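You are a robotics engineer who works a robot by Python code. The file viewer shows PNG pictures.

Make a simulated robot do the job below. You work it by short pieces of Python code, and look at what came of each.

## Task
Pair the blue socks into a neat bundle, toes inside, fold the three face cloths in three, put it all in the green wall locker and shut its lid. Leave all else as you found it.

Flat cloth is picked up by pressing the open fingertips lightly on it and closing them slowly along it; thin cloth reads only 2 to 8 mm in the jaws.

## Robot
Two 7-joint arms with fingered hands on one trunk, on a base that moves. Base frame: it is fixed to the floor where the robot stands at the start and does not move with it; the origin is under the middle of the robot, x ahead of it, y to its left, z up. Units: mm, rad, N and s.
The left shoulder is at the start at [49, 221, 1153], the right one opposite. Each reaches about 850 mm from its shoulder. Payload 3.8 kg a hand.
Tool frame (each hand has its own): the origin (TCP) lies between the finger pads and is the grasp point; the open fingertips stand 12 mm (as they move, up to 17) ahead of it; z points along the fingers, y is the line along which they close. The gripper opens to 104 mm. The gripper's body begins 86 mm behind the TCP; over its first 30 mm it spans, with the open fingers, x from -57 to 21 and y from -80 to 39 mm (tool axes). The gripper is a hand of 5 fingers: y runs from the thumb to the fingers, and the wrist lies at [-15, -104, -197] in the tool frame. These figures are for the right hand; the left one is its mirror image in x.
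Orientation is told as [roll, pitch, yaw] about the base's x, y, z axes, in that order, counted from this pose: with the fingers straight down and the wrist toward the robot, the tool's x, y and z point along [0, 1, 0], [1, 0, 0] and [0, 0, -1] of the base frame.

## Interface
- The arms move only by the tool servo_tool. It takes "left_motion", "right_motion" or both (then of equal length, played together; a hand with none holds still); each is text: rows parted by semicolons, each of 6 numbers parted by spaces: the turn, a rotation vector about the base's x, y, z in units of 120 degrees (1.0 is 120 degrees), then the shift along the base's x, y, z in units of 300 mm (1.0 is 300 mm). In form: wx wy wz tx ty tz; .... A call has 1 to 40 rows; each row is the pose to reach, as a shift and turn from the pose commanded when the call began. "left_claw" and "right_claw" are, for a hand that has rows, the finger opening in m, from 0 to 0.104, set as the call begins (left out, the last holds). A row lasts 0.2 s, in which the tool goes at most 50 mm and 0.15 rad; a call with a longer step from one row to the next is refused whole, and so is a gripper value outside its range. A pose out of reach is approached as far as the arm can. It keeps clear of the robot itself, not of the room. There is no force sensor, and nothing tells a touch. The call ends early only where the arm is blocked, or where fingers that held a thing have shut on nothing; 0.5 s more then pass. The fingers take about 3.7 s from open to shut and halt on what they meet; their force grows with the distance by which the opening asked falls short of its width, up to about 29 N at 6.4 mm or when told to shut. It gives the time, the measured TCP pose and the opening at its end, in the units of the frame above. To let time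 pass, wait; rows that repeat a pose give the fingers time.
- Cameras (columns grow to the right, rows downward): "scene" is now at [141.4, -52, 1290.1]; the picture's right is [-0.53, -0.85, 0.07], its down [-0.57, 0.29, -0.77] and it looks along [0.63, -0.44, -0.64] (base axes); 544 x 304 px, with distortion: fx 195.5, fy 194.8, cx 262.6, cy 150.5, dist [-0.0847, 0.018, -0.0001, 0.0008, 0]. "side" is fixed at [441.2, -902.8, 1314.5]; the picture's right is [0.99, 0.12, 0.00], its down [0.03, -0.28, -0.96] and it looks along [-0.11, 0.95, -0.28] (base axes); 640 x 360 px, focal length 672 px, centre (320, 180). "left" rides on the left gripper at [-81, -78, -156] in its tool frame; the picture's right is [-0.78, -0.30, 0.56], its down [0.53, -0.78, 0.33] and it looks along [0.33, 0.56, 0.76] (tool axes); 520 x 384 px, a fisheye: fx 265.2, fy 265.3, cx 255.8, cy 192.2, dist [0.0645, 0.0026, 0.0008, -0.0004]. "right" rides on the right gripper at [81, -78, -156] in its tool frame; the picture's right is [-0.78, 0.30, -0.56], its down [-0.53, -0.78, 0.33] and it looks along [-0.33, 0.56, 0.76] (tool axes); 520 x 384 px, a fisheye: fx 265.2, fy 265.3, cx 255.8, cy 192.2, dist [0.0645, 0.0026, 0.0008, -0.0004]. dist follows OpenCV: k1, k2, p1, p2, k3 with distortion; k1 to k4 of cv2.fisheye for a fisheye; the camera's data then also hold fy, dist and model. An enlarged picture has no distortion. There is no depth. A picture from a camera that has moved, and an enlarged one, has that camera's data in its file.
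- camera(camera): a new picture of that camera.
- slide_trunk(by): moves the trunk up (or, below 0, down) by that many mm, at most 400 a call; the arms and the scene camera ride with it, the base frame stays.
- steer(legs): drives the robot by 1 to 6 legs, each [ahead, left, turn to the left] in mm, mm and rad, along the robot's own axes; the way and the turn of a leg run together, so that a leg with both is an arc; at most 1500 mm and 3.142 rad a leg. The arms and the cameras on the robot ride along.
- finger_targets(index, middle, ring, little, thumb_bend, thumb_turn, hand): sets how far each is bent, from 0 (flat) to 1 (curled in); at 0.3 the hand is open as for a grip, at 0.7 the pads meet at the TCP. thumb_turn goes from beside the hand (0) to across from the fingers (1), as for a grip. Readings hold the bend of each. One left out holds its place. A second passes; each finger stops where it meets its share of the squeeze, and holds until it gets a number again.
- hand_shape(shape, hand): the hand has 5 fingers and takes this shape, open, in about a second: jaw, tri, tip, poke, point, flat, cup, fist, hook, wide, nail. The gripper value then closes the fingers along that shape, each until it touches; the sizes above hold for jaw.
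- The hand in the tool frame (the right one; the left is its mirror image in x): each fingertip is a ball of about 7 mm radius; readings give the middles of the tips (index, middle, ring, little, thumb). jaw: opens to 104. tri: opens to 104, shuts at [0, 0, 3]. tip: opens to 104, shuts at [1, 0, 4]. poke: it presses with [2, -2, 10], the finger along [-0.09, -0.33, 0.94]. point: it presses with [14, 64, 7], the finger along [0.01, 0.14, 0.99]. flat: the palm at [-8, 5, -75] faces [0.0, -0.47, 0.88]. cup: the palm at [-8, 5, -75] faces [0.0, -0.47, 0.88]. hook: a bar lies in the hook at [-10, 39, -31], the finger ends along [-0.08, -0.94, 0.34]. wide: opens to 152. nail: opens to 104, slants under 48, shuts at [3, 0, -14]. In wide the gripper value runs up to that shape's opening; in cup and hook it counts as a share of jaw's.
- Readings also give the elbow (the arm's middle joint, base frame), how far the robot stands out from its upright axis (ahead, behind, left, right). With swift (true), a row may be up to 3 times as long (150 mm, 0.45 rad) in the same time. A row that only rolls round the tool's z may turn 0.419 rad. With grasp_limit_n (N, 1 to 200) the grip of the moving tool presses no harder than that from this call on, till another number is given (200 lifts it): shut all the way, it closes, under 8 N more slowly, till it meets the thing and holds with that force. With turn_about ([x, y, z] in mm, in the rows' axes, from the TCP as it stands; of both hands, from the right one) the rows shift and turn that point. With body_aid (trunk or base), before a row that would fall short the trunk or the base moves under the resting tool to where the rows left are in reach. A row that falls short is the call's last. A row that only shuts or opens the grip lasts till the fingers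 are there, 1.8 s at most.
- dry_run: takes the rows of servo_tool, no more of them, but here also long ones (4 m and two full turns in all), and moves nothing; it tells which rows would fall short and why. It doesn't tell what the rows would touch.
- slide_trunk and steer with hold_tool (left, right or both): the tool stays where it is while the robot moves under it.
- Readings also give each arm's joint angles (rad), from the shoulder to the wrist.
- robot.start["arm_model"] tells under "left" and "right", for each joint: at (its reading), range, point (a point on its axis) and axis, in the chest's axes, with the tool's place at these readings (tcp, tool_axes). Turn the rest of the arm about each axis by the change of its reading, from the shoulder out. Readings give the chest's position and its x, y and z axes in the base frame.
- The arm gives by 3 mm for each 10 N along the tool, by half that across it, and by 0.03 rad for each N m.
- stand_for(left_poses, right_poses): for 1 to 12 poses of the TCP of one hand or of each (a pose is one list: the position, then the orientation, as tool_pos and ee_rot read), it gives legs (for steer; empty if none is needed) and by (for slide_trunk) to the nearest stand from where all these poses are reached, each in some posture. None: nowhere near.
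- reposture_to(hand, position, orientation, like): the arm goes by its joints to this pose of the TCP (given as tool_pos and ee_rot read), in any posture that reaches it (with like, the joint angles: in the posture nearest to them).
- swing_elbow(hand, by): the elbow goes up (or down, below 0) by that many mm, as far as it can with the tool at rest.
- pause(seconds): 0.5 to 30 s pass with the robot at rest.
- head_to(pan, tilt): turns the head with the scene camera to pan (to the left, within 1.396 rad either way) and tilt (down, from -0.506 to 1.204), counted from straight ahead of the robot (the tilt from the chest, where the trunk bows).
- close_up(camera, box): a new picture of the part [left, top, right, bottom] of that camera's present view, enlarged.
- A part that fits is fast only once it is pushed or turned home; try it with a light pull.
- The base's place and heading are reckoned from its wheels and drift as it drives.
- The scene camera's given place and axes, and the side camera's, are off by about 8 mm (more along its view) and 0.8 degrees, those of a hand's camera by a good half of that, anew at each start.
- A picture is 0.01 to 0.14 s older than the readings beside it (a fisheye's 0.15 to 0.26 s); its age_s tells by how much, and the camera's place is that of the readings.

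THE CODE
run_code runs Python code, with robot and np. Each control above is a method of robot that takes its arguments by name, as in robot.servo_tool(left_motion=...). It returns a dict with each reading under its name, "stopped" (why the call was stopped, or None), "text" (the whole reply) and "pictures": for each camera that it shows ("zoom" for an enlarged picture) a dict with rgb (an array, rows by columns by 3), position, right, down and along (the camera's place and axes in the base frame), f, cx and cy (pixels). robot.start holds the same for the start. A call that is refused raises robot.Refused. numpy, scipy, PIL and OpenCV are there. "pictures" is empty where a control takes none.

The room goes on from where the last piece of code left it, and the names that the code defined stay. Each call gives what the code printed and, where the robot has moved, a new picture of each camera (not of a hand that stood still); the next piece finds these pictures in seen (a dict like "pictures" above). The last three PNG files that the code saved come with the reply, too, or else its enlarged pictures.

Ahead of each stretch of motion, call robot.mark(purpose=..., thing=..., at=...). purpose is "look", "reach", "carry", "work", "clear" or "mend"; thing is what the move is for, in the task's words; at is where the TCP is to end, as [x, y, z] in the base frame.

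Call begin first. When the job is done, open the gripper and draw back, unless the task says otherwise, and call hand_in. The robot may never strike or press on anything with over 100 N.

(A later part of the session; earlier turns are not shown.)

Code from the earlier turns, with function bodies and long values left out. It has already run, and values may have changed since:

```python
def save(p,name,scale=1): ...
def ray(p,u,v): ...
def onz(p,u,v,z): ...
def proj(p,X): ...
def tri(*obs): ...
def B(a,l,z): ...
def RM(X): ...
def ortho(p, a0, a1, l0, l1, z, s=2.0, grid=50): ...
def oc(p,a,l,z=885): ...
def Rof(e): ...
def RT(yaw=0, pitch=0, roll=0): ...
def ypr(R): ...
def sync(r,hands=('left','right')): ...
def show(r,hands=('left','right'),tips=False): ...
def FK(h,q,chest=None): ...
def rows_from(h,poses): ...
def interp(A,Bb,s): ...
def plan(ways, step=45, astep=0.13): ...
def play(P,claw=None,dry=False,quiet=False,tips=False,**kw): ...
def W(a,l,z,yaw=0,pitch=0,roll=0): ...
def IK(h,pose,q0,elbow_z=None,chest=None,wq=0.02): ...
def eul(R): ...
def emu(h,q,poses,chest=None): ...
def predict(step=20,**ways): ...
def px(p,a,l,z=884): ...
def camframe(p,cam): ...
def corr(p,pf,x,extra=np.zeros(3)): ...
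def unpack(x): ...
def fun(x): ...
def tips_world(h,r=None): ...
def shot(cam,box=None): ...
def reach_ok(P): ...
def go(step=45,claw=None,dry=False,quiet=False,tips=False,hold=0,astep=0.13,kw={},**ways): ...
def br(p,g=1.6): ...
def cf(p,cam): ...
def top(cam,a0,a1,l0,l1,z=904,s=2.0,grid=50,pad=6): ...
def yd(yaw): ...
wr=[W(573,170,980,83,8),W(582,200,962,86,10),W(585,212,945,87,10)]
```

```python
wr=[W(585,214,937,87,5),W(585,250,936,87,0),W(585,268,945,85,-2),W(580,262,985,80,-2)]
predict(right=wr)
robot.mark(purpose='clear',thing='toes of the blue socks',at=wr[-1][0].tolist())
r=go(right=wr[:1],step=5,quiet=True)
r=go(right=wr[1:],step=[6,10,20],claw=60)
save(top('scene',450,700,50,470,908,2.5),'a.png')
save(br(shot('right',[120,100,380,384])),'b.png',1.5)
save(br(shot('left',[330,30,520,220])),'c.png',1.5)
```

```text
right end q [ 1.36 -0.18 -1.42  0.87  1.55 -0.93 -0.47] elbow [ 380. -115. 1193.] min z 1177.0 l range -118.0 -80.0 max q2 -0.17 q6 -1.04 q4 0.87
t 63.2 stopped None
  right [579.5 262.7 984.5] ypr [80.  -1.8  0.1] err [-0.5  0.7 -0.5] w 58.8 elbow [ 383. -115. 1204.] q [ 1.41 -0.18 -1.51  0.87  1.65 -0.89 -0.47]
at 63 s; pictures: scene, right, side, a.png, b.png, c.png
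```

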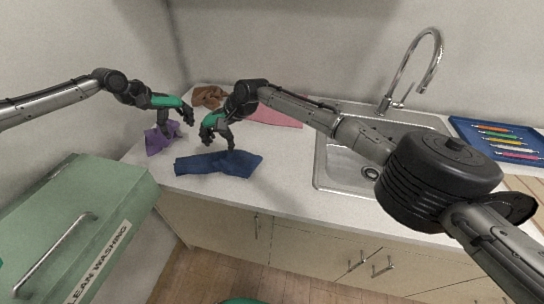

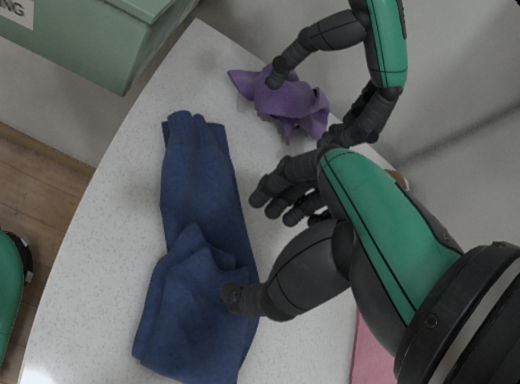

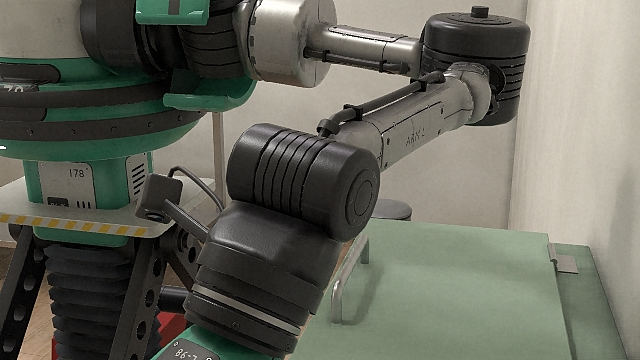

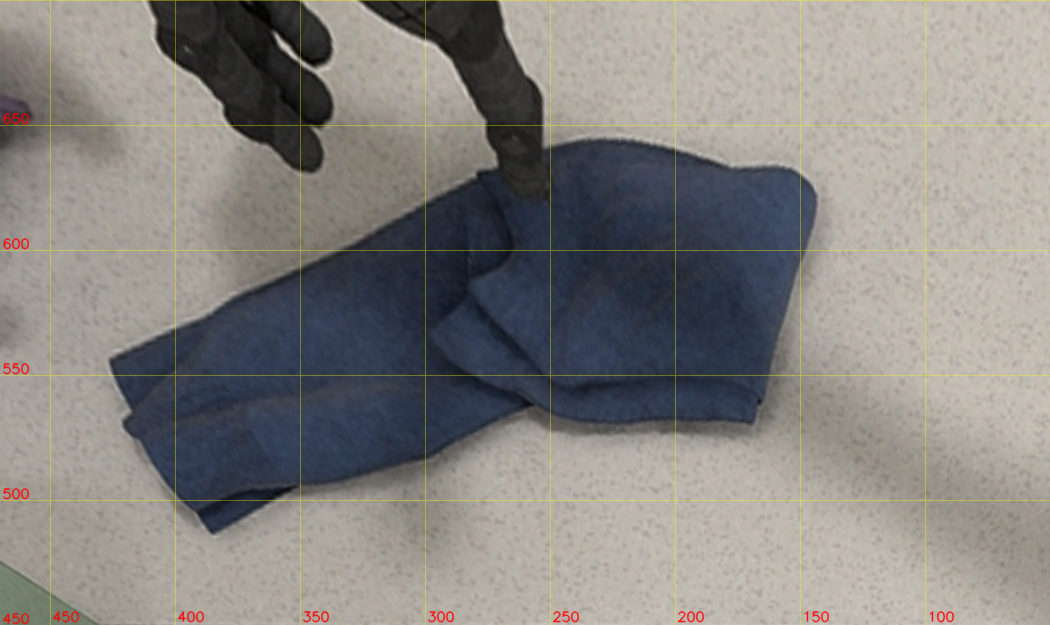

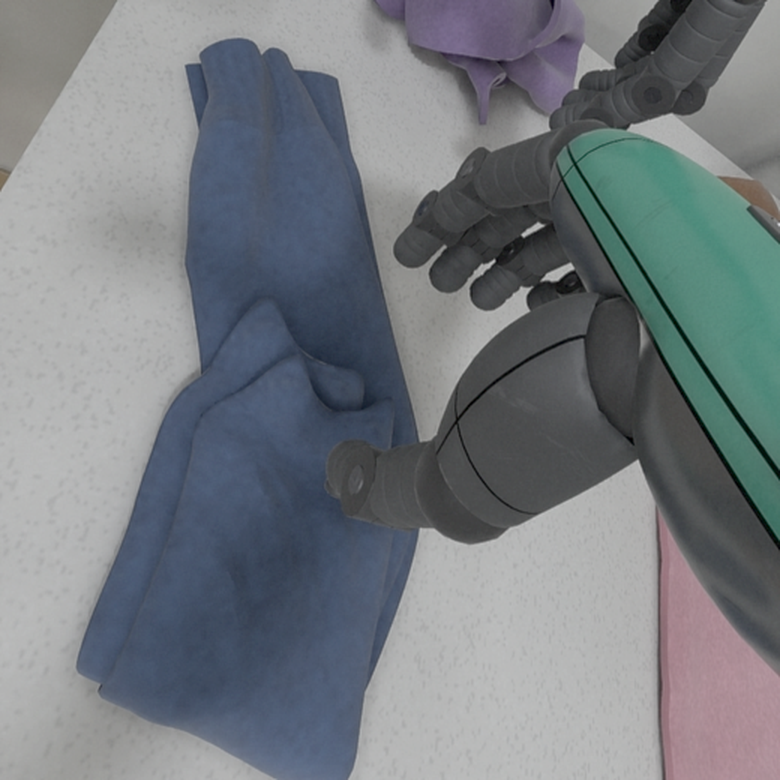

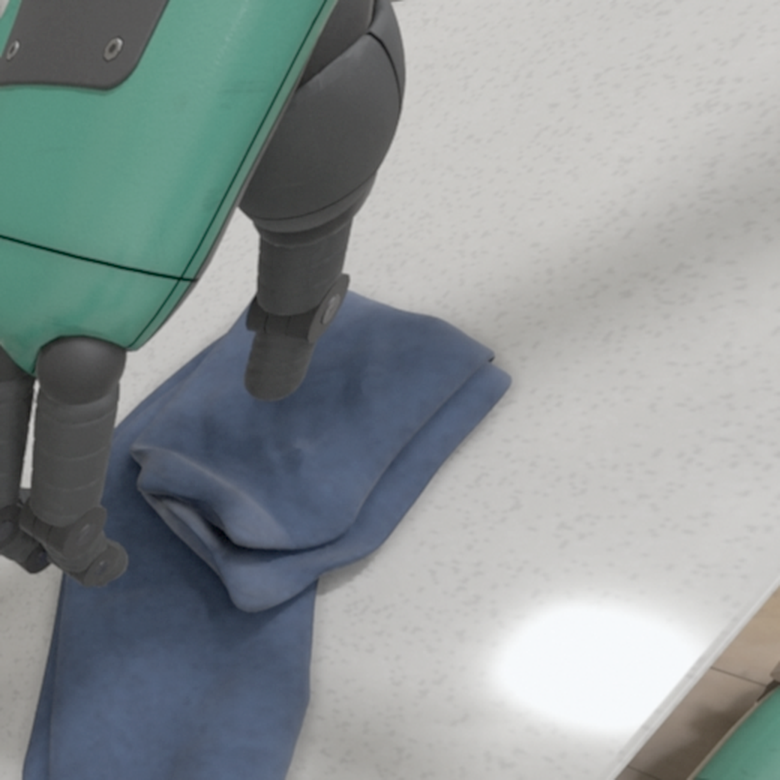

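```python
yw=-66; ce=np.array([520,406.5]); c=ce+yd(yw)*26
wl=[W(545,392,980,-55,-4),W(*c,945,yw,-4)]
wr=[W(560,140,1020,60),W(540,30,1030,40)]
predict(left=wl,right=wr)
robot.mark(purpose='reach',thing='cuffs of both blue socks',at=B(*c,921).tolist())
r=go(left=wl,right=wr,step=[35,30],claw={'left':54})
save(top('left',450,620,300,470,906,4,25),'a.png')
save(br(shot('left',[190,150,420,380])),'b.png',1.5)
```

```text
left end q [ 0.98  1.4  -1.21  1.6   2.16 -0.97 -1.25] elbow [ 181.  532. 1221.] min z 1221.0 l range 531.0 536.0 max q2 1.45 q6 -0.97 q4 1.69
right end q [ 1.62  0.67 -1.67  1.97  1.12 -0.96  0.74] elbow [ 350. -354. 1258.] min z 1208.0 l range -354.0 -142.0 max q2 0.67 q6 -0.96 q4 1.97
t 65.8 stopped None
  left [529.5 383.9 944. ] ypr [-66.2  -4.2   0.1] err [-1.   1.2 -1. ] w 52.9 elbow [ 179.  532. 1220.] q [ 0.96  1.4  -1.18  1.6   2.16 -0.98 -1.26]
  right [ 539.6   30.2 1029.5] ypr [40.1  0.2 -0.1] err [-0.4  0.2 -0.5] w 58.8 elbow [ 350. -354. 1254.] q [ 1.61  0.67 -1.65  1.97  1.12 -0.98  0.73]
at 66 s; pictures: scene, right, left, side, a.png, b.png
```

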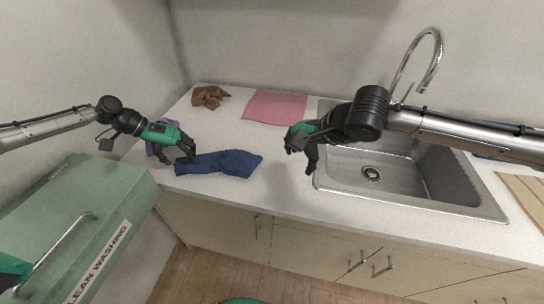

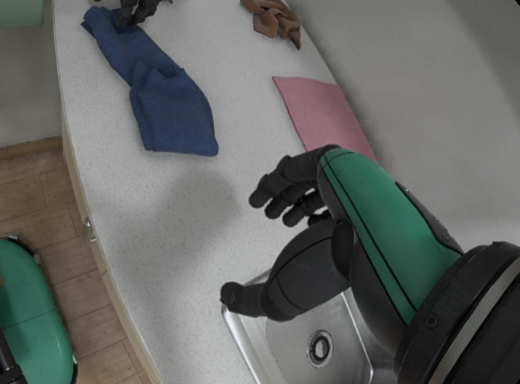

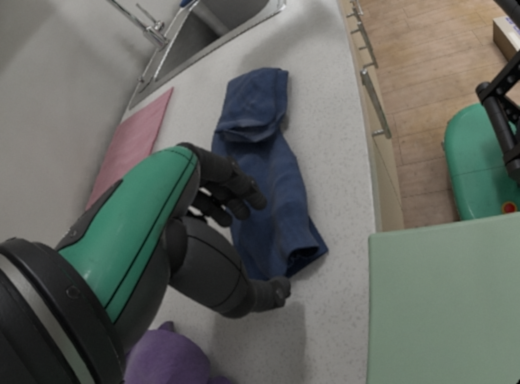

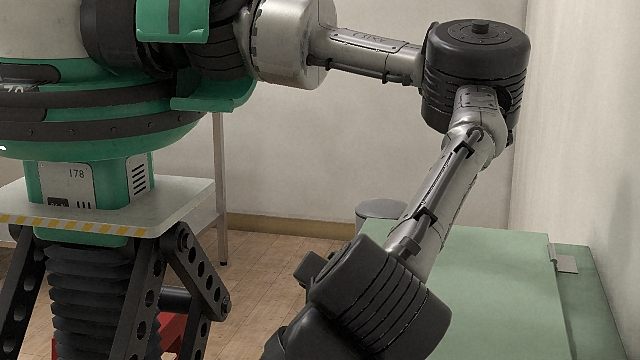

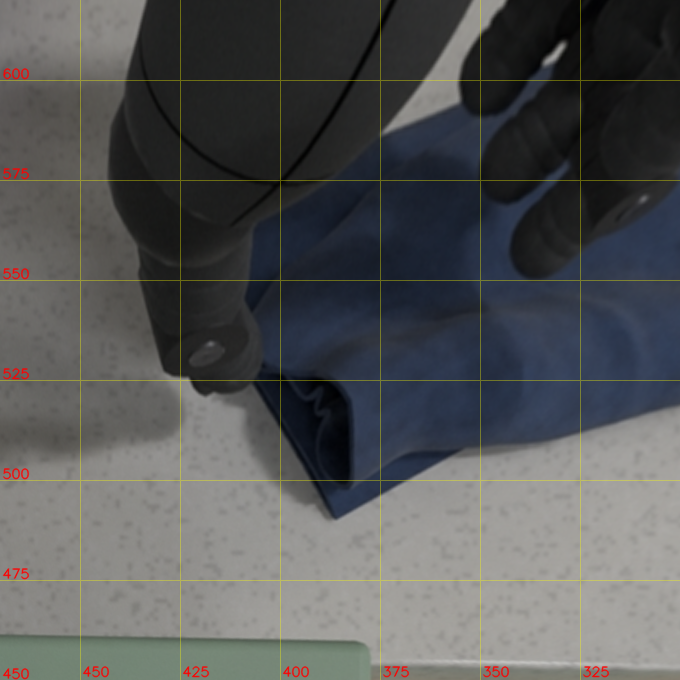

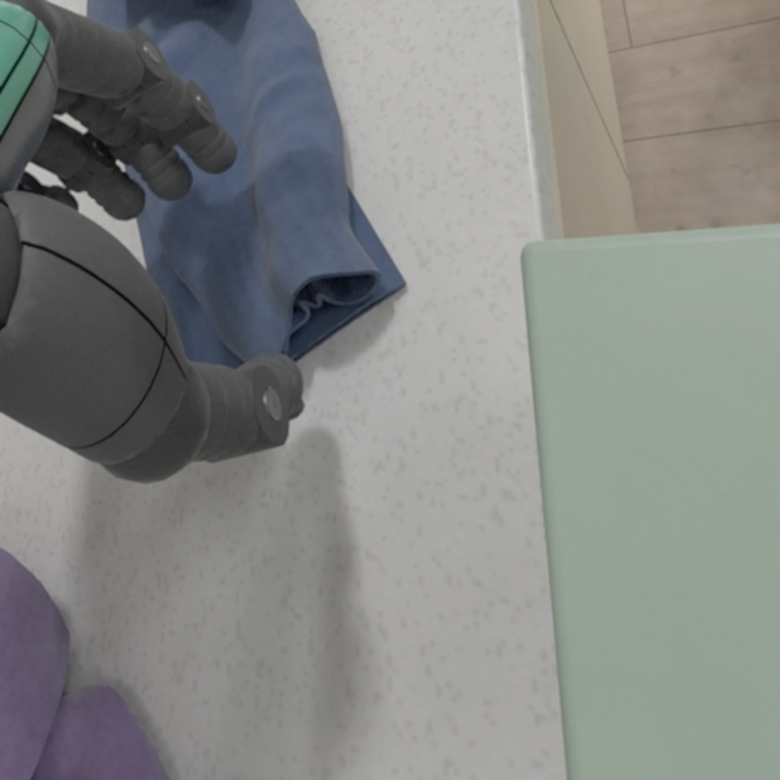

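```python
c=np.array([532,383.])
r=go(left=[W(*c,928,yw,-4),W(*c,920.5,yw,-4)],step=[9,4],tips=True)
e=r['left_tool_pos'][2]
zc=min(920.5,e-2) if e-920.5<2 else e-2
print('zc',zc)
r=go(left=[W(*(c+yd(yw)*3),zc,yw,-4),W(*(c+yd(yw)*28),zc+1,yw,-4)],step=[4,3.6],claw=0,hold=5,tips=True)
save(br(shot('left',[170,130,400,360])),'a.png',1.5)
save(br(shot('scene',[160,130,270,200])),'b.png',1.5)
```

```text
t 67.0 stopped None
  left [532.2 383.2 923.7] ypr [-66.1  -4.    0.2] err [0.2 0.2 3.2] w 53.3 elbow [ 185.  529. 1212.] q [ 0.92  1.37 -1.19  1.56  2.16 -0.95 -1.3 ]
    tips [[-6.6, 34.1, 3.7], [10.6, 33.8, 4.1], [27.1, 35.1, 1.1], [43.0, 36.3, -12.3], [0.1, -34.8, 2.6]] [0.49, 0.49, 0.49, 0.49, 0.5, 1.0]
zc 921.7
t 70.1 stopped None
  left [543.2 358.2 924.3] ypr [-66.   -4.    0.3] err [-0.2  0.8  1.6] w 0.0 elbow [ 196.  525. 1205.] q [ 0.94  1.32 -1.19  1.58  2.1  -0.93 -1.21]
    tips [[-5.9, 1.4, 3.8], [10.4, 3.5, 3.9], [27.3, -0.4, 1.6], [42.9, 2.3, -12.9], [1.4, -13.9, 3.1]] [0.71, 0.71, 0.72, 0.72, 0.67, 1.0]
at 71 s; pictures: scene, left, side, a.png, b.png
```

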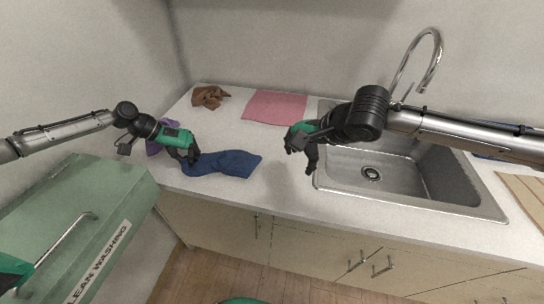

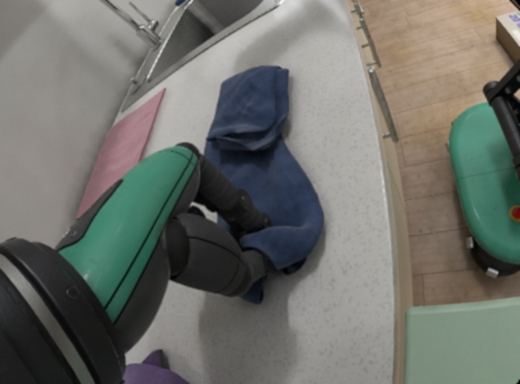

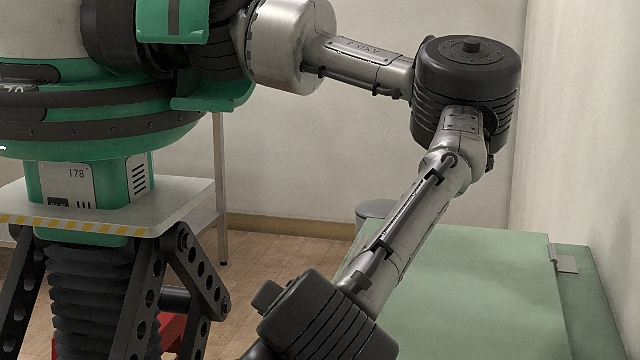

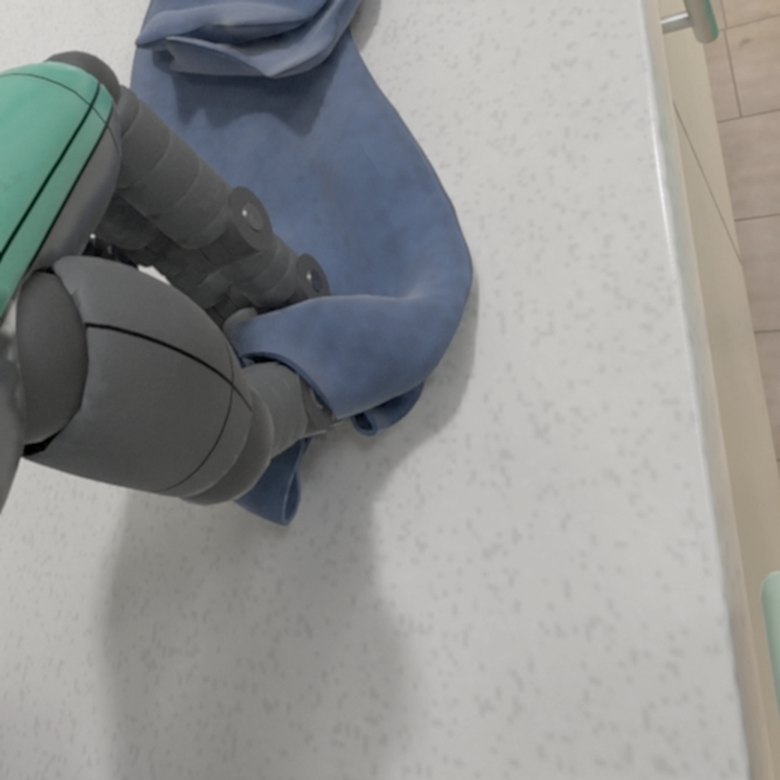

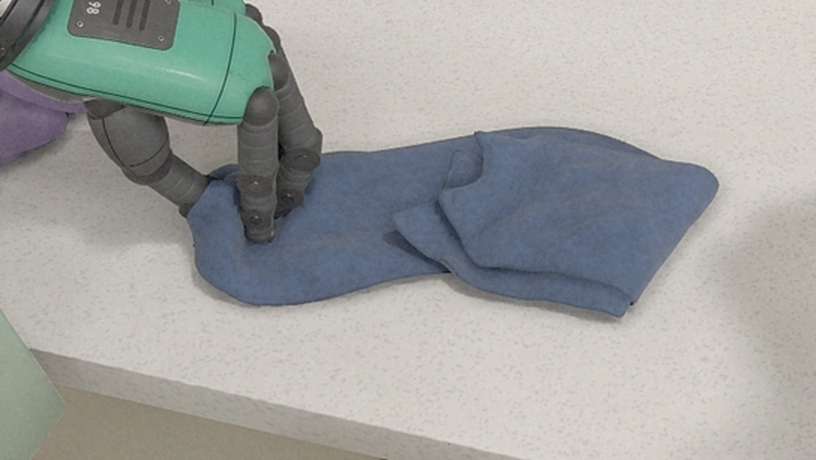

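```python
wl=[W(546,352,950,-67,0),W(556,325,978,-71,6),W(567,295,988,-75,12),W(579,258,980,-79,20),W(586,232,960,-82,25)]
predict(left=wl)
robot.mark(purpose='work',thing='fold the cuffs of the blue socks over the toes',at=wl[-1][0].tolist())
r=go(left=wl,step=13)
save(top('scene',450,700,50,470,910,2.5),'a.png')
save(br(shot('left',[170,130,420,380])),'b.png',1.5)
save(br(shot('right',[70,0,250,180])),'c.png',1.5)
```

```text
left end q [ 1.3   0.78 -1.34  1.49  1.49 -1.4  -0.75] elbow [ 329.  432. 1195.] min z 1195.0 l range 432.0 523.0 max q2 1.31 q6 -1.4 q4 1.63
t 74.3 stopped None
  left [585.9 232.3 959.6] ypr [-81.9  25.   -0.2] err [-0.1  0.3 -0.4] w 0.0 elbow [ 329.  433. 1197.] q [ 1.31  0.79 -1.36  1.49  1.5  -1.39 -0.75]
at 74 s; pictures: scene, left, side, a.png, b.png, c.png
```

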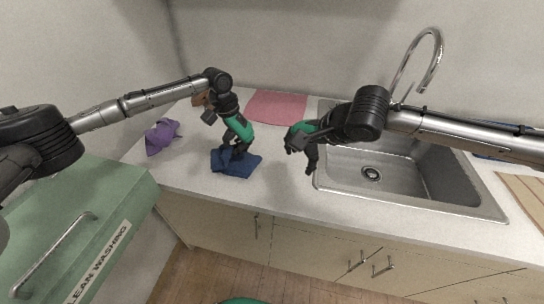

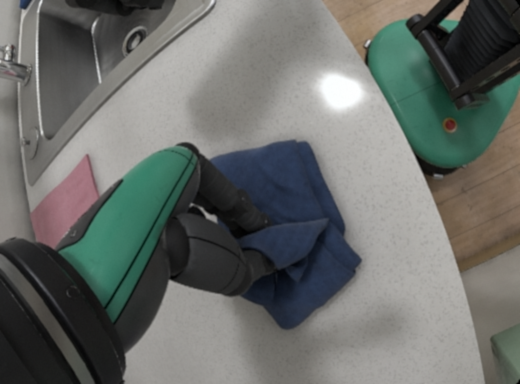

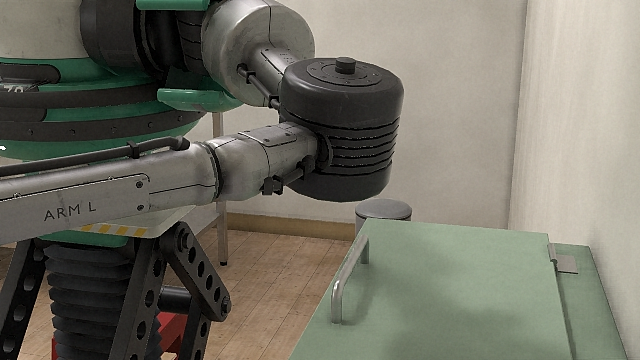

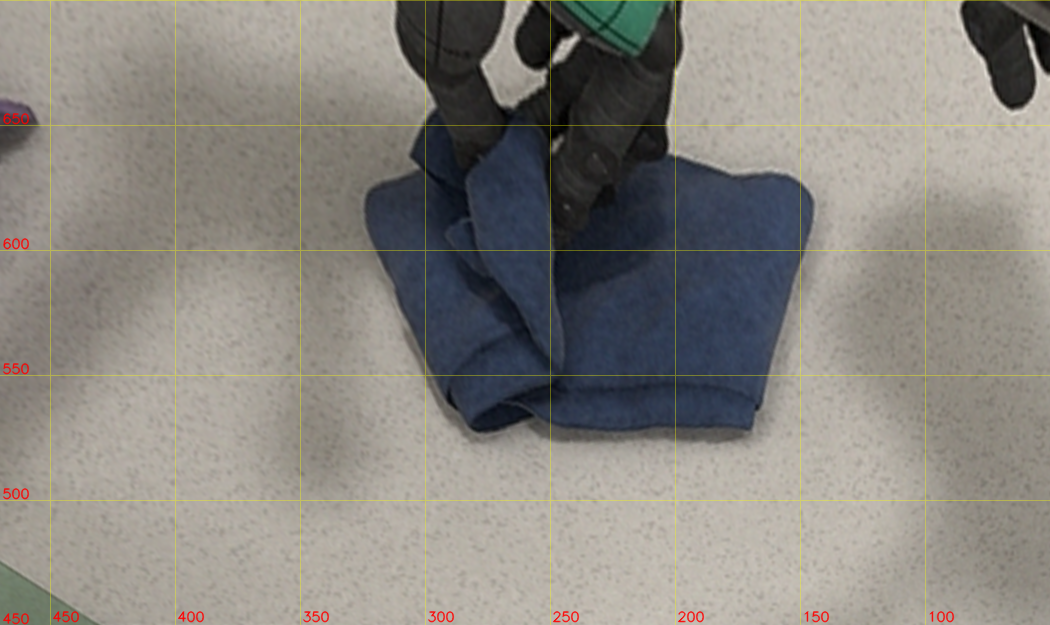

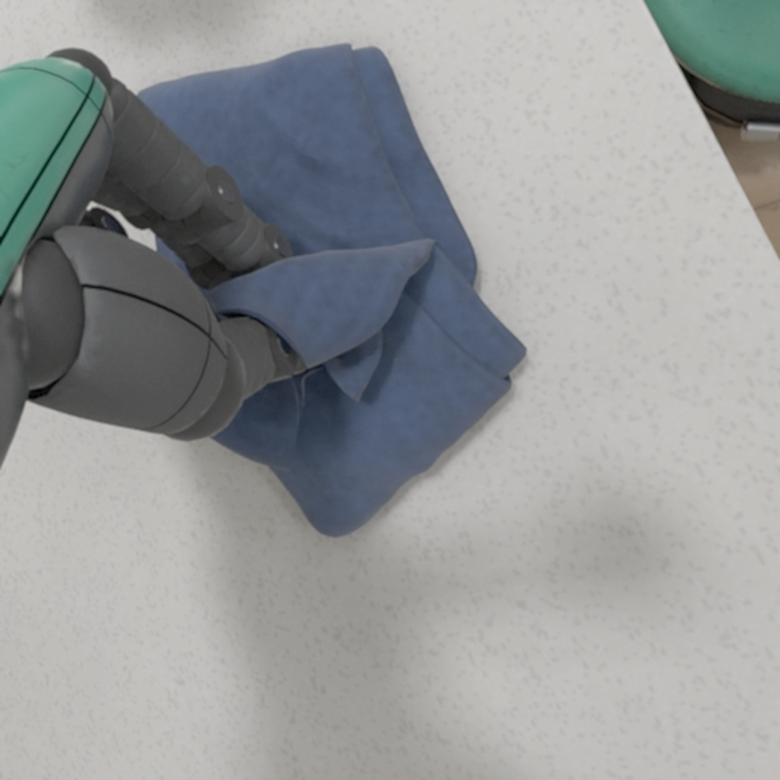

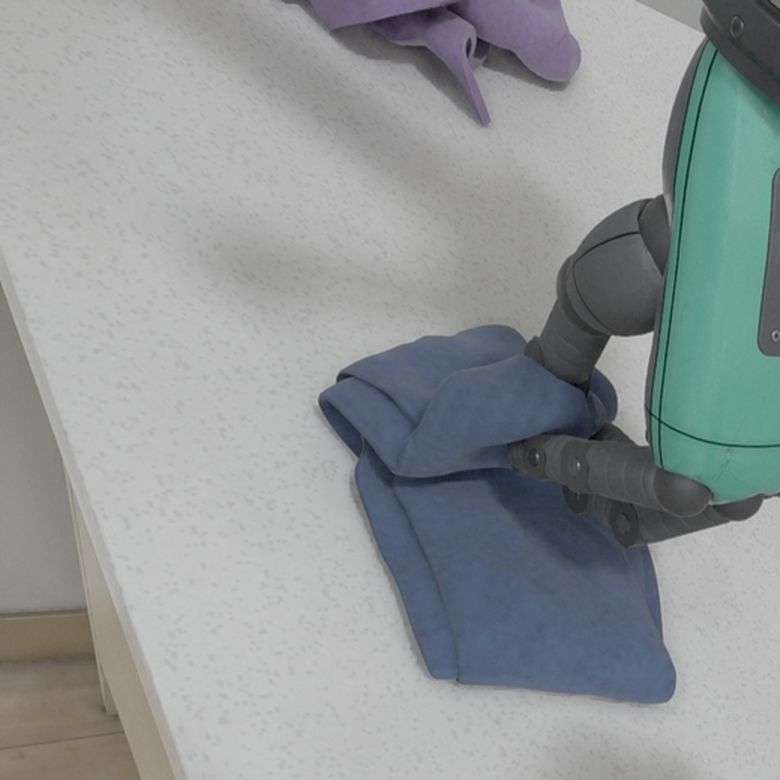

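```python
r=go(left=[W(587,210,948,-83,28)],step=8)
robot.mark(purpose='clear',thing='cuffs of the blue socks',at=B(588,200,990).tolist())
r=go(left=[W(588,202,952,-83,24)],step=2,claw=64,hold=3)
save(top('scene',450,700,50,470,910,2.5),'a.png')
save(br(shot('left',[170,130,420,380])),'b.png',1.5)
save(br(shot('right',[70,0,250,180])),'c.png',1.5)
```

```text
t 75.7 stopped None
  left [586.1 210.8 947.7] ypr [-83.3  28.2  -0.2] err [-0.9  0.8 -0.3] w 0.0 elbow [ 343.  415. 1197.] q [ 1.34  0.71 -1.43  1.46  1.47 -1.4  -0.71]
t 77.4 stopped None
  left [587.  202.8 951.2] ypr [-83.1  24.    0.1] err [-1.   0.8 -0.8] w 62.9 elbow [ 339.  420. 1194.] q [ 1.32  0.73 -1.39  1.48  1.5  -1.36 -0.73]
at 77 s; pictures: scene, left, side, a.png, b.png, c.png
```

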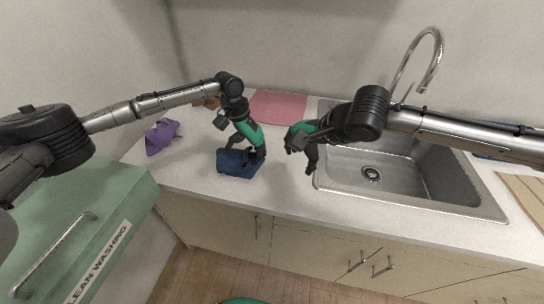

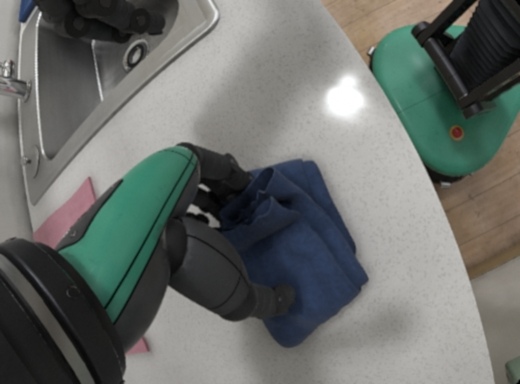

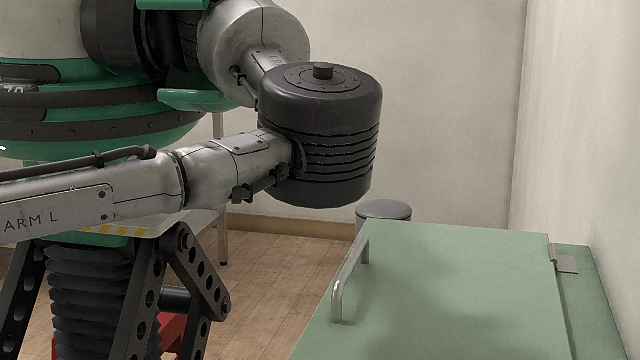

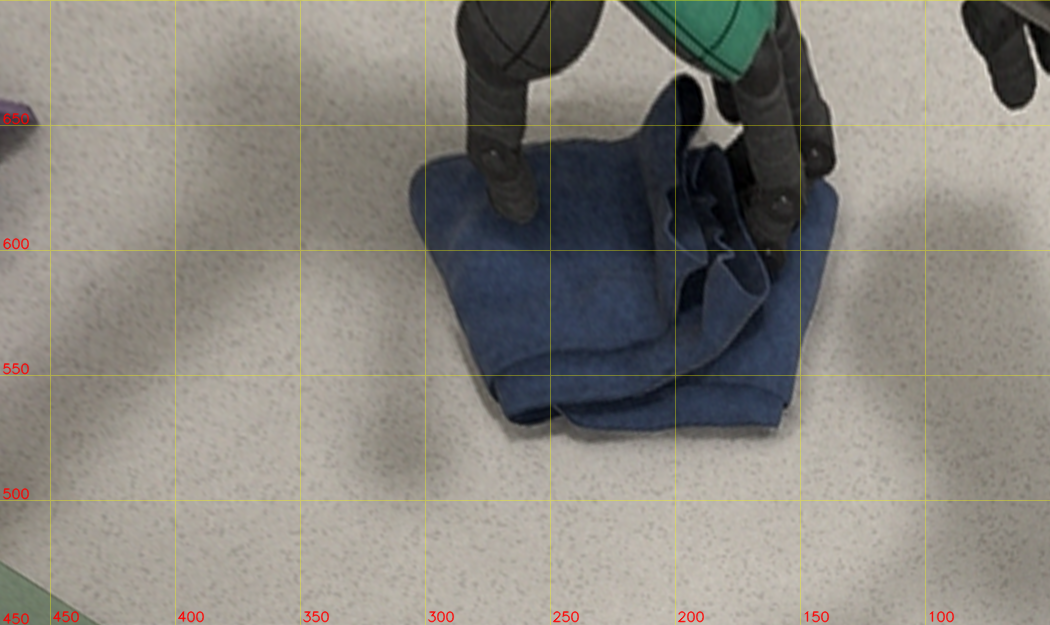

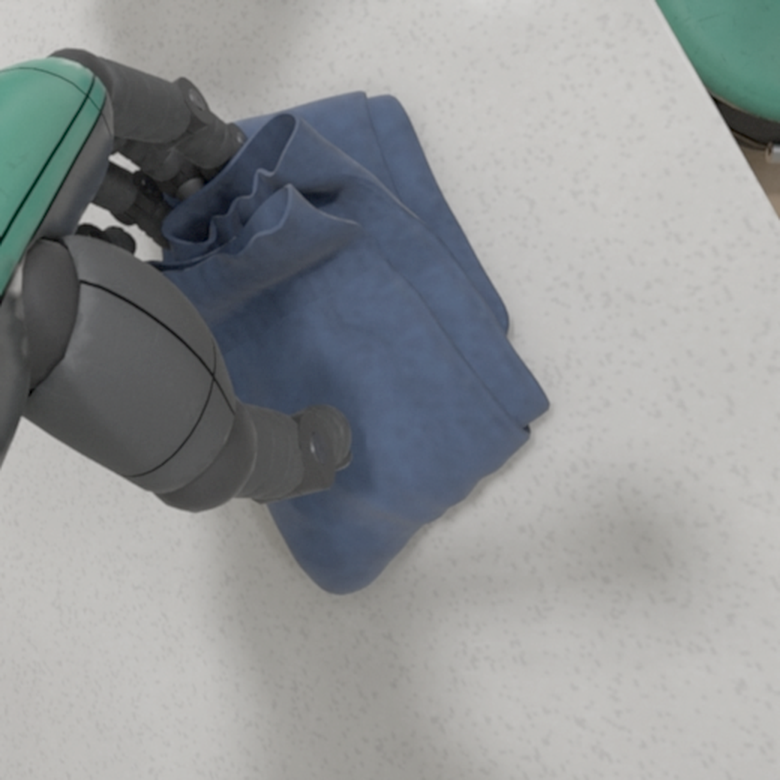

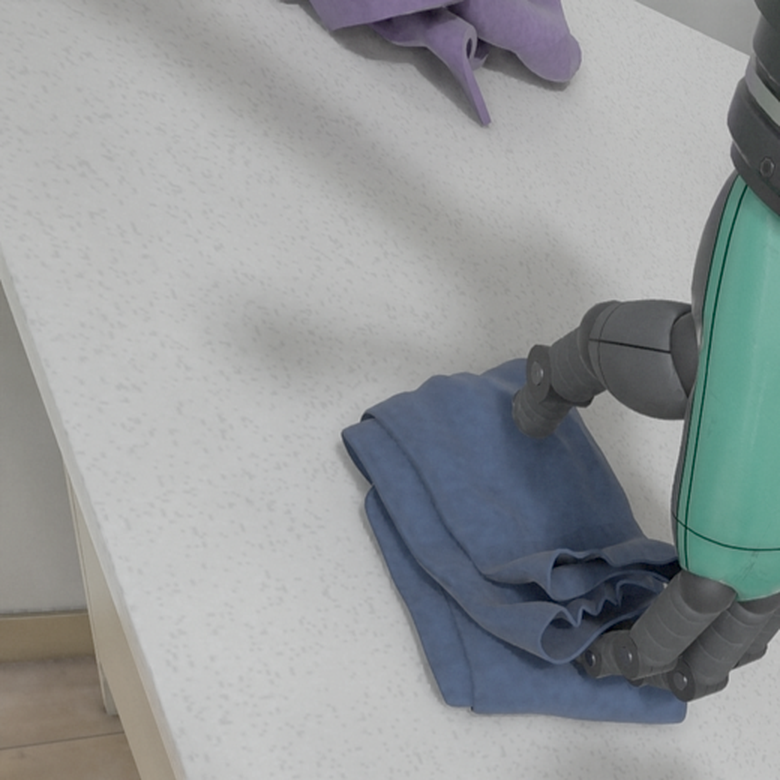

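```python
wl=[W(589,180,954,-83,14),W(590,150,952,-83,3),W(590,132,956,-83,0),W(595,145,1000,-75,0),W(630,200,1040,-25,0)]
wr=[W(560,-30,1045,33),W(580,-70,1055,25),W(590,-80,1055,25),W(600,-70,1050,25),W(630,-25,1040,25)]
predict(left=wl,right=wr)
r=go(left=wl,right=wr,step=[22,15,10,22,30],claw={'left':None,'right':40})
save(top('scene',450,700,50,470,912,2.5),'a.png')
save(br(shot('scene',[195,130,285,195])),'b.png',2)
```

```text
left end q [ 1.32  0.97 -1.27  1.8   1.17 -1.06  0.42] elbow [ 294.  473. 1212.] min z 1167.0 l range 421.0 473.0 max q2 0.97 q6 -1.33 q4 1.8
right end q [ 1.62  0.66 -1.64  1.72  1.14 -1.    0.75] elbow [ 352. -351. 1258.] min z 1256.0 l range -404.0 -351.0 max q2 0.9 q6 -1.03 q4 1.99
t 81.8 stopped None
  left [ 629.9  200.5 1039.8] ypr [-24.8   0.1  -0.2] err [-0.1  0.5 -0.2] w 62.9 elbow [ 294.  473. 1212.] q [ 1.31  0.97 -1.26  1.8   1.17 -1.06  0.42]
  right [ 630.5  -24.1 1039.7] ypr [24.8  0.1  0.2] err [ 0.5  0.9 -0.3] w 38.5 elbow [ 353. -350. 1260.] q [ 1.63  0.66 -1.65  1.71  1.15 -0.99  0.75]
at 82 s; pictures: scene, right, left, side, a.png, b.png
```

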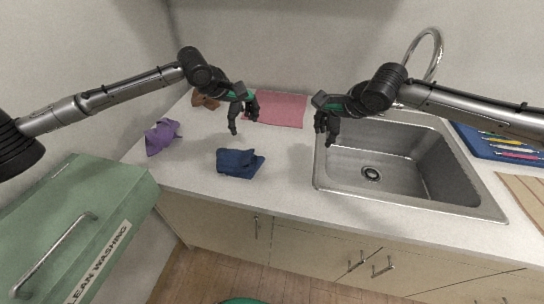

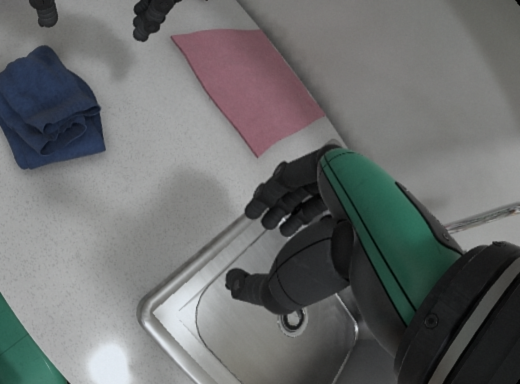

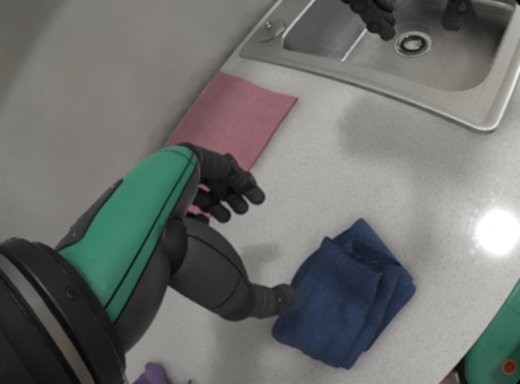

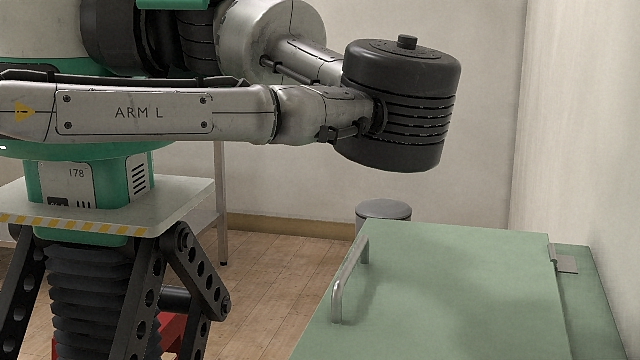

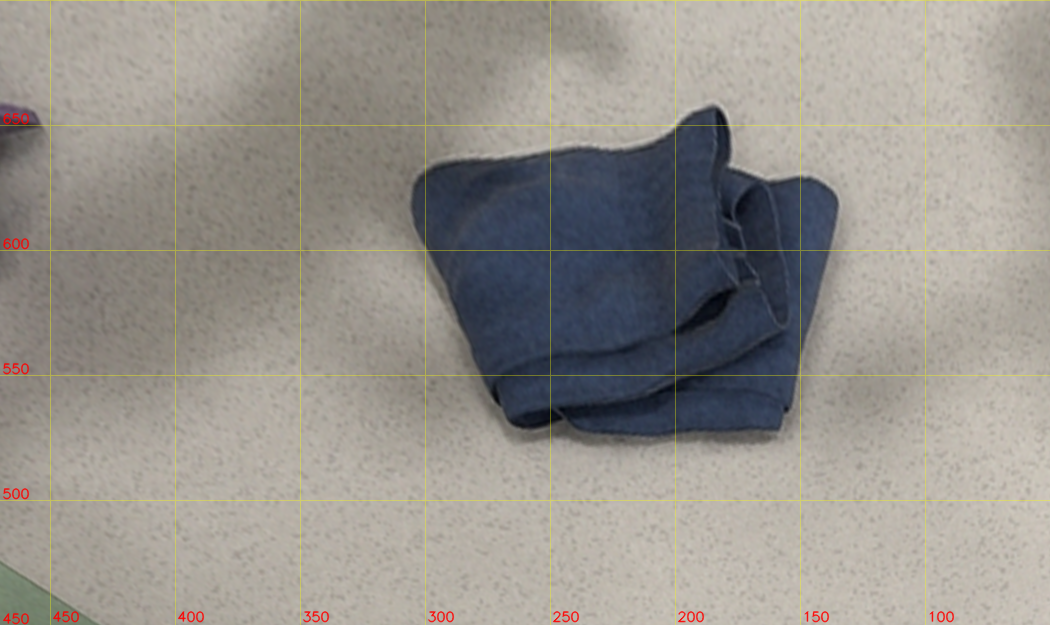

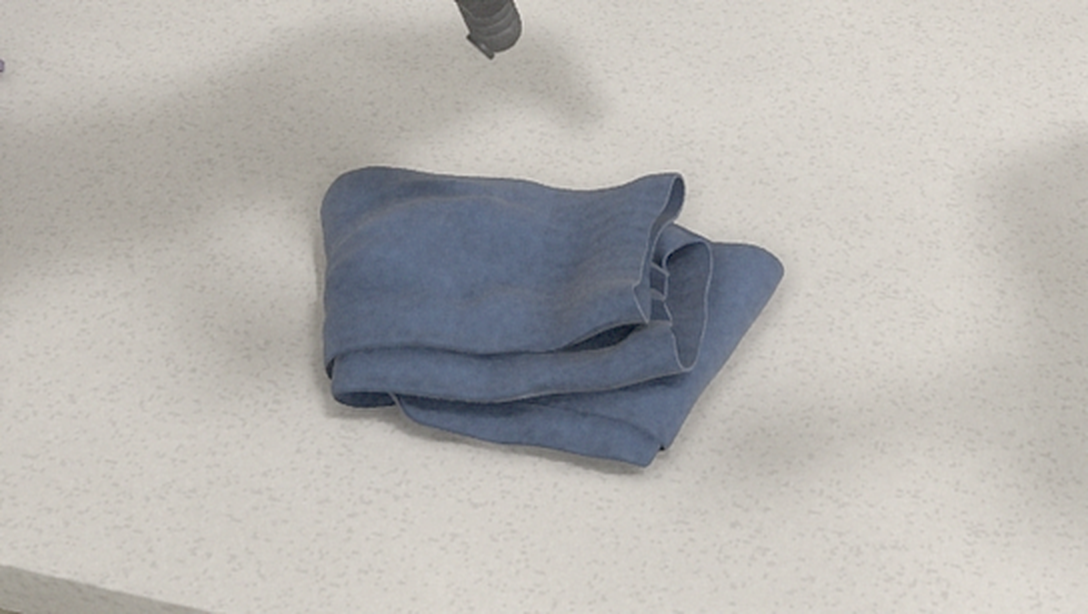

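```python
robot.mark(purpose='reach',thing='pink face cloth, near corners',at=B(830,253,925).tolist())
r=robot.steer(legs=[[100,70,0]]); sync(r); show(r); print(r['stands out'],r['robot x, y, heading'],RM(r['chest position']))
save(top('scene',480,1100,-30,400,905,1.6),'a.png'); save(top('left',760,1100,-30,330,905,2.5),'b.png'); save(top('right',760,1100,-30,330,905,2.5),'c.png')
```

```text
t 83.8 stopped None
  left [ 732.4  270.9 1038.7] ypr [-24.9   0.   -0.1] err [0. 0. 0.] w 62.9 elbow [ 395.  542. 1212.] q [ 1.31  0.97 -1.26  1.8   1.17 -1.06  0.42]
  right [ 733.5   46.2 1039. ] ypr [24.9  0.1  0.2] err [0. 0. 0.] w 38.5 elbow [ 455. -282. 1260.] q [ 1.63  0.66 -1.65  1.72  1.15 -0.99  0.76]
[620.0, 360.0, 520.0, 440.0] [73.8, -196.2, -1.709] [ 170.51824987   98.5921217  1260.4       ]
at 84 s; pictures: scene, right, left, side, a.png, b.png, c.png
```

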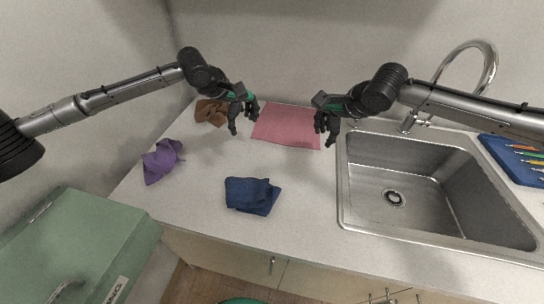

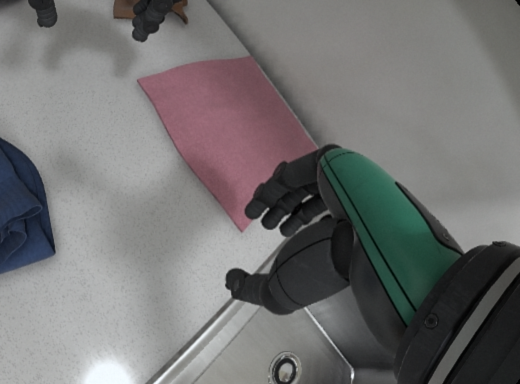

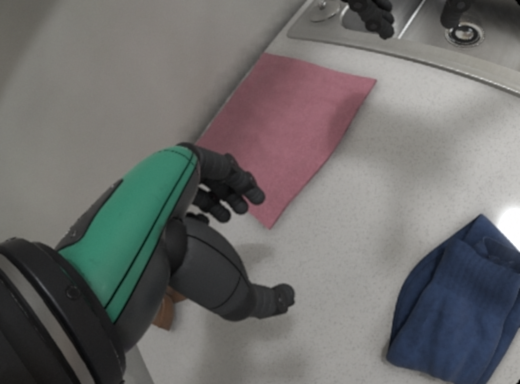

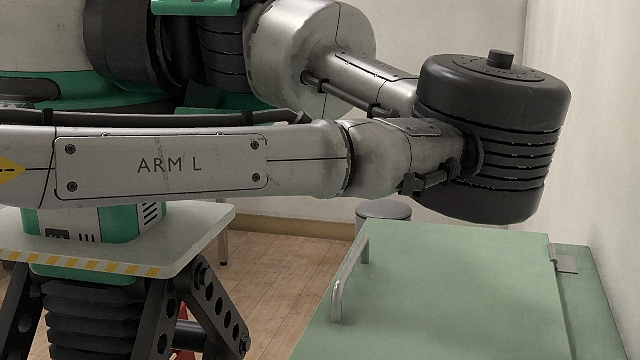

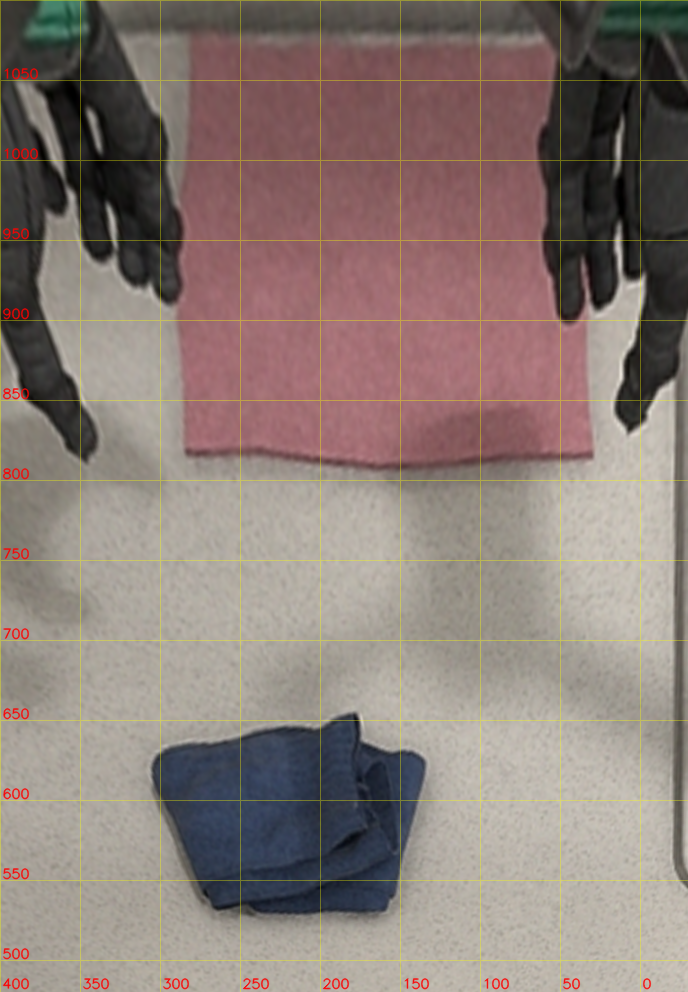

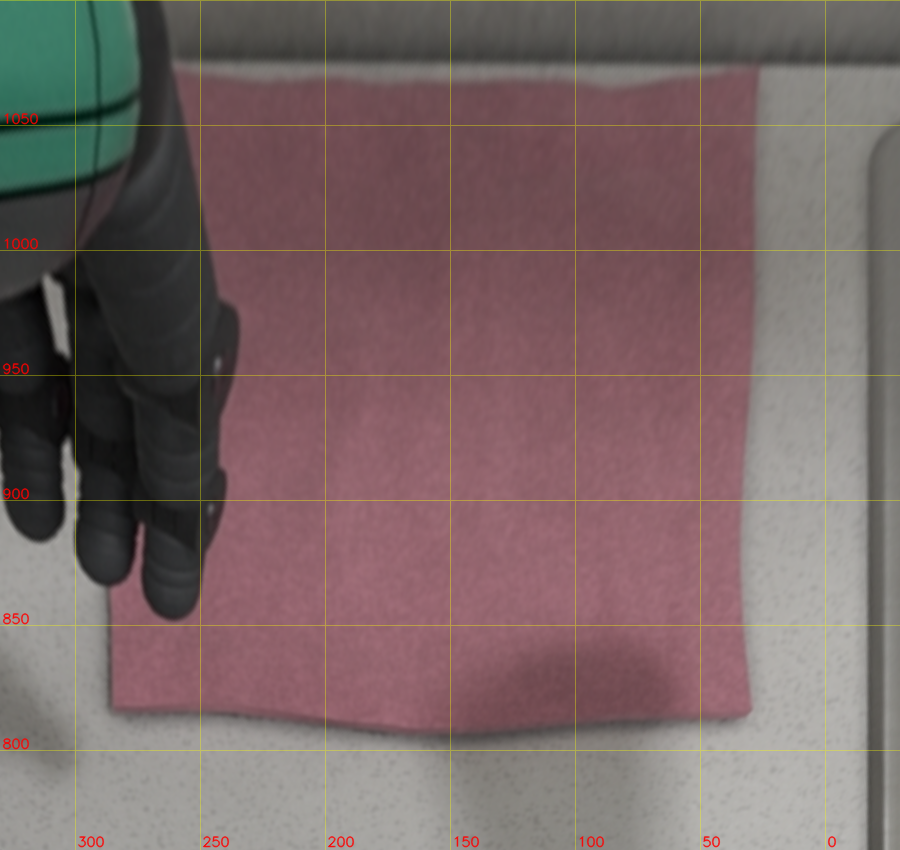

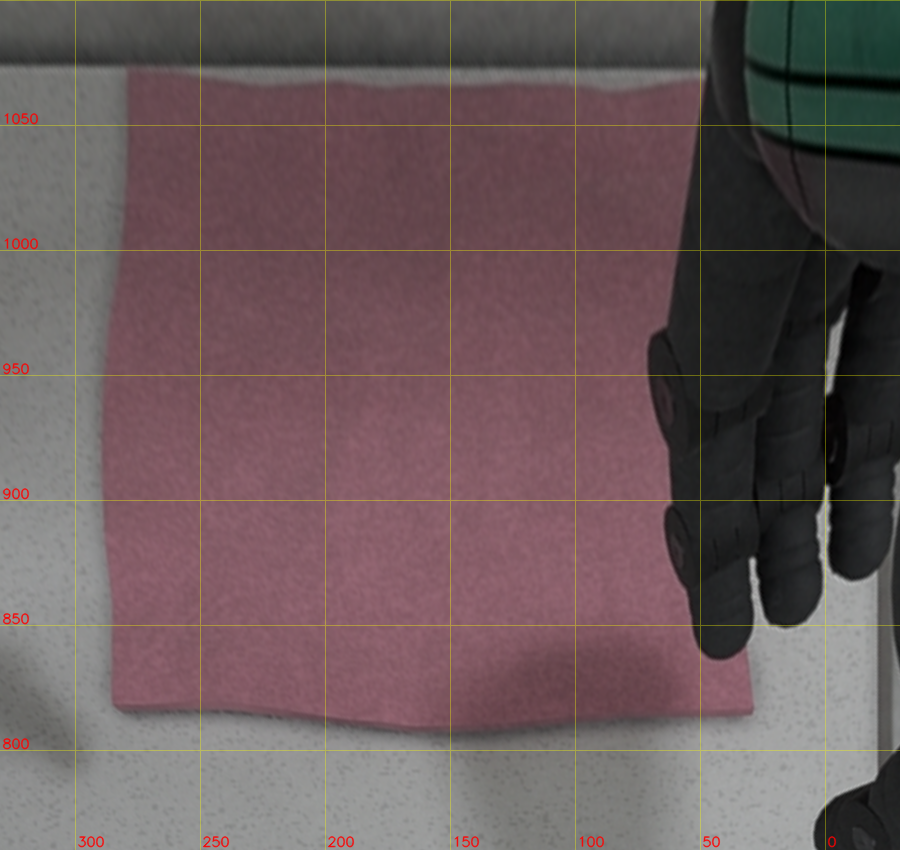

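```python
def touch(G,z0,pre=None,claw=None,maxdown=10,hover=22):
    # G: {hand:(a,l,yaw,pitch[,roll])}; z0: {hand: expected contact height}; returns measured contact heights
    def P(h,z): g=G[h]; return W(g[0],g[1],z,*g[2:])
    z={h:z0[h]-2 for h in G}
    ways={h:(pre[h] if pre else [])+[P(h,z0[h]+hover),P(h,z0[h]+6),P(h,z[h])] for h in G}
    n=len(list(ways.values())[0])
    r=go(step=[35]*(n-2)+[9,4],claw=claw,quiet=True,**ways)
    for it in range(5):
        todo=[h for h in G if r[h+'_tool_pos'][2]-z[h]<1.3 and z0[h]-z[h]<maxdown]
        if not todo: break
        for h in todo: z[h]-=2.5
        r=go(step=4,quiet=True,**{h:[P(h,z[h])] for h in todo})
    show(r,list(G),tips=True)
    return {h:r[h+'_tool_pos'][2] for h in G}
def pinch(G,zc,sweep,press=2.0,dz=0.0,rows=6,hold=5):
    ways={}
    for h in G:
        g=G[h]; c=np.array(g[:2],float); d=yd(g[2])
        ways[h]=[W(*(c+d*sweep*(i+1)/rows),zc[h]-press+dz*(i+1)/rows,*g[2:]) for i in range(rows)]
    return go(step=10,claw=0,hold=hold,tips=True,**ways)
def hands(name='a.png',g=1.3):
    save(np.hstack([br(shot('left',[170,130,390,350]),g),br(shot('right',[130,130,350,350]),g)]),name,1.3)
G={'left':(834,256.5,-25,-4),'right':(832,59.5,25,-4)}
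predict(left=[W(834,256.5,921,-25,-4)],right=[W(832,59.5,921,25,-4)])
zc=touch(G,{'left':922,'right':921},pre={'left':[W(815,260,985,-25,-3)],'right':[W(813,57,985,25,-3)]},claw=40)
print(zc); hands()
```

```text
left end q [ 1.19  0.65 -1.33  1.22  1.13 -0.73  0.19] elbow [ 445.  470. 1162.] min z 1162.0 l range 470.0 537.0 max q2 0.94 q6 -1.02 q4 1.75
right end q [ 1.41  0.37 -1.7   1.12  1.12 -0.65  0.55] elbow [ 484. -203. 1198.] min z 1198.0 l range -273.0 -203.0 max q2 0.63 q6 -0.95 q4 1.66
t 86.1 stopped None
  left [832.9 255.5 922.2] ypr [-25.1  -3.8   0.2] err [-1.1 -1.   2.2] w 40.7 elbow [ 444.  467. 1159.] q [ 1.17  0.64 -1.29  1.22  1.12 -0.75  0.18]
    tips [[-5.6, 26.5, 3.6], [11.8, 26.3, 3.6], [27.1, 28.0, 0.7], [43.5, 29.5, -12.2], [0.2, -28.4, 3.3]] [0.55, 0.55, 0.54, 0.55, 0.54, 1.0]
  right [830.2  57.9 921.2] ypr [25.  -4.  -0.2] err [-1.8 -1.6  2.2] w 38.5 elbow [ 482. -205. 1196.] q [ 1.4   0.37 -1.68  1.12  1.11 -0.66  0.55]
    tips [[5.8, 26.2, 4.2], [-11.3, 26.8, 3.6], [-27.1, 28.1, 0.0], [-43.3, 30.2, -12.1], [-0.1, -27.0, 2.7]] [0.55, 0.55, 0.55, 0.55, 0.56, 1.0]
{'left': 922.2, 'right': 921.2}
at 86 s; pictures: scene, right, left, side, a.png
```

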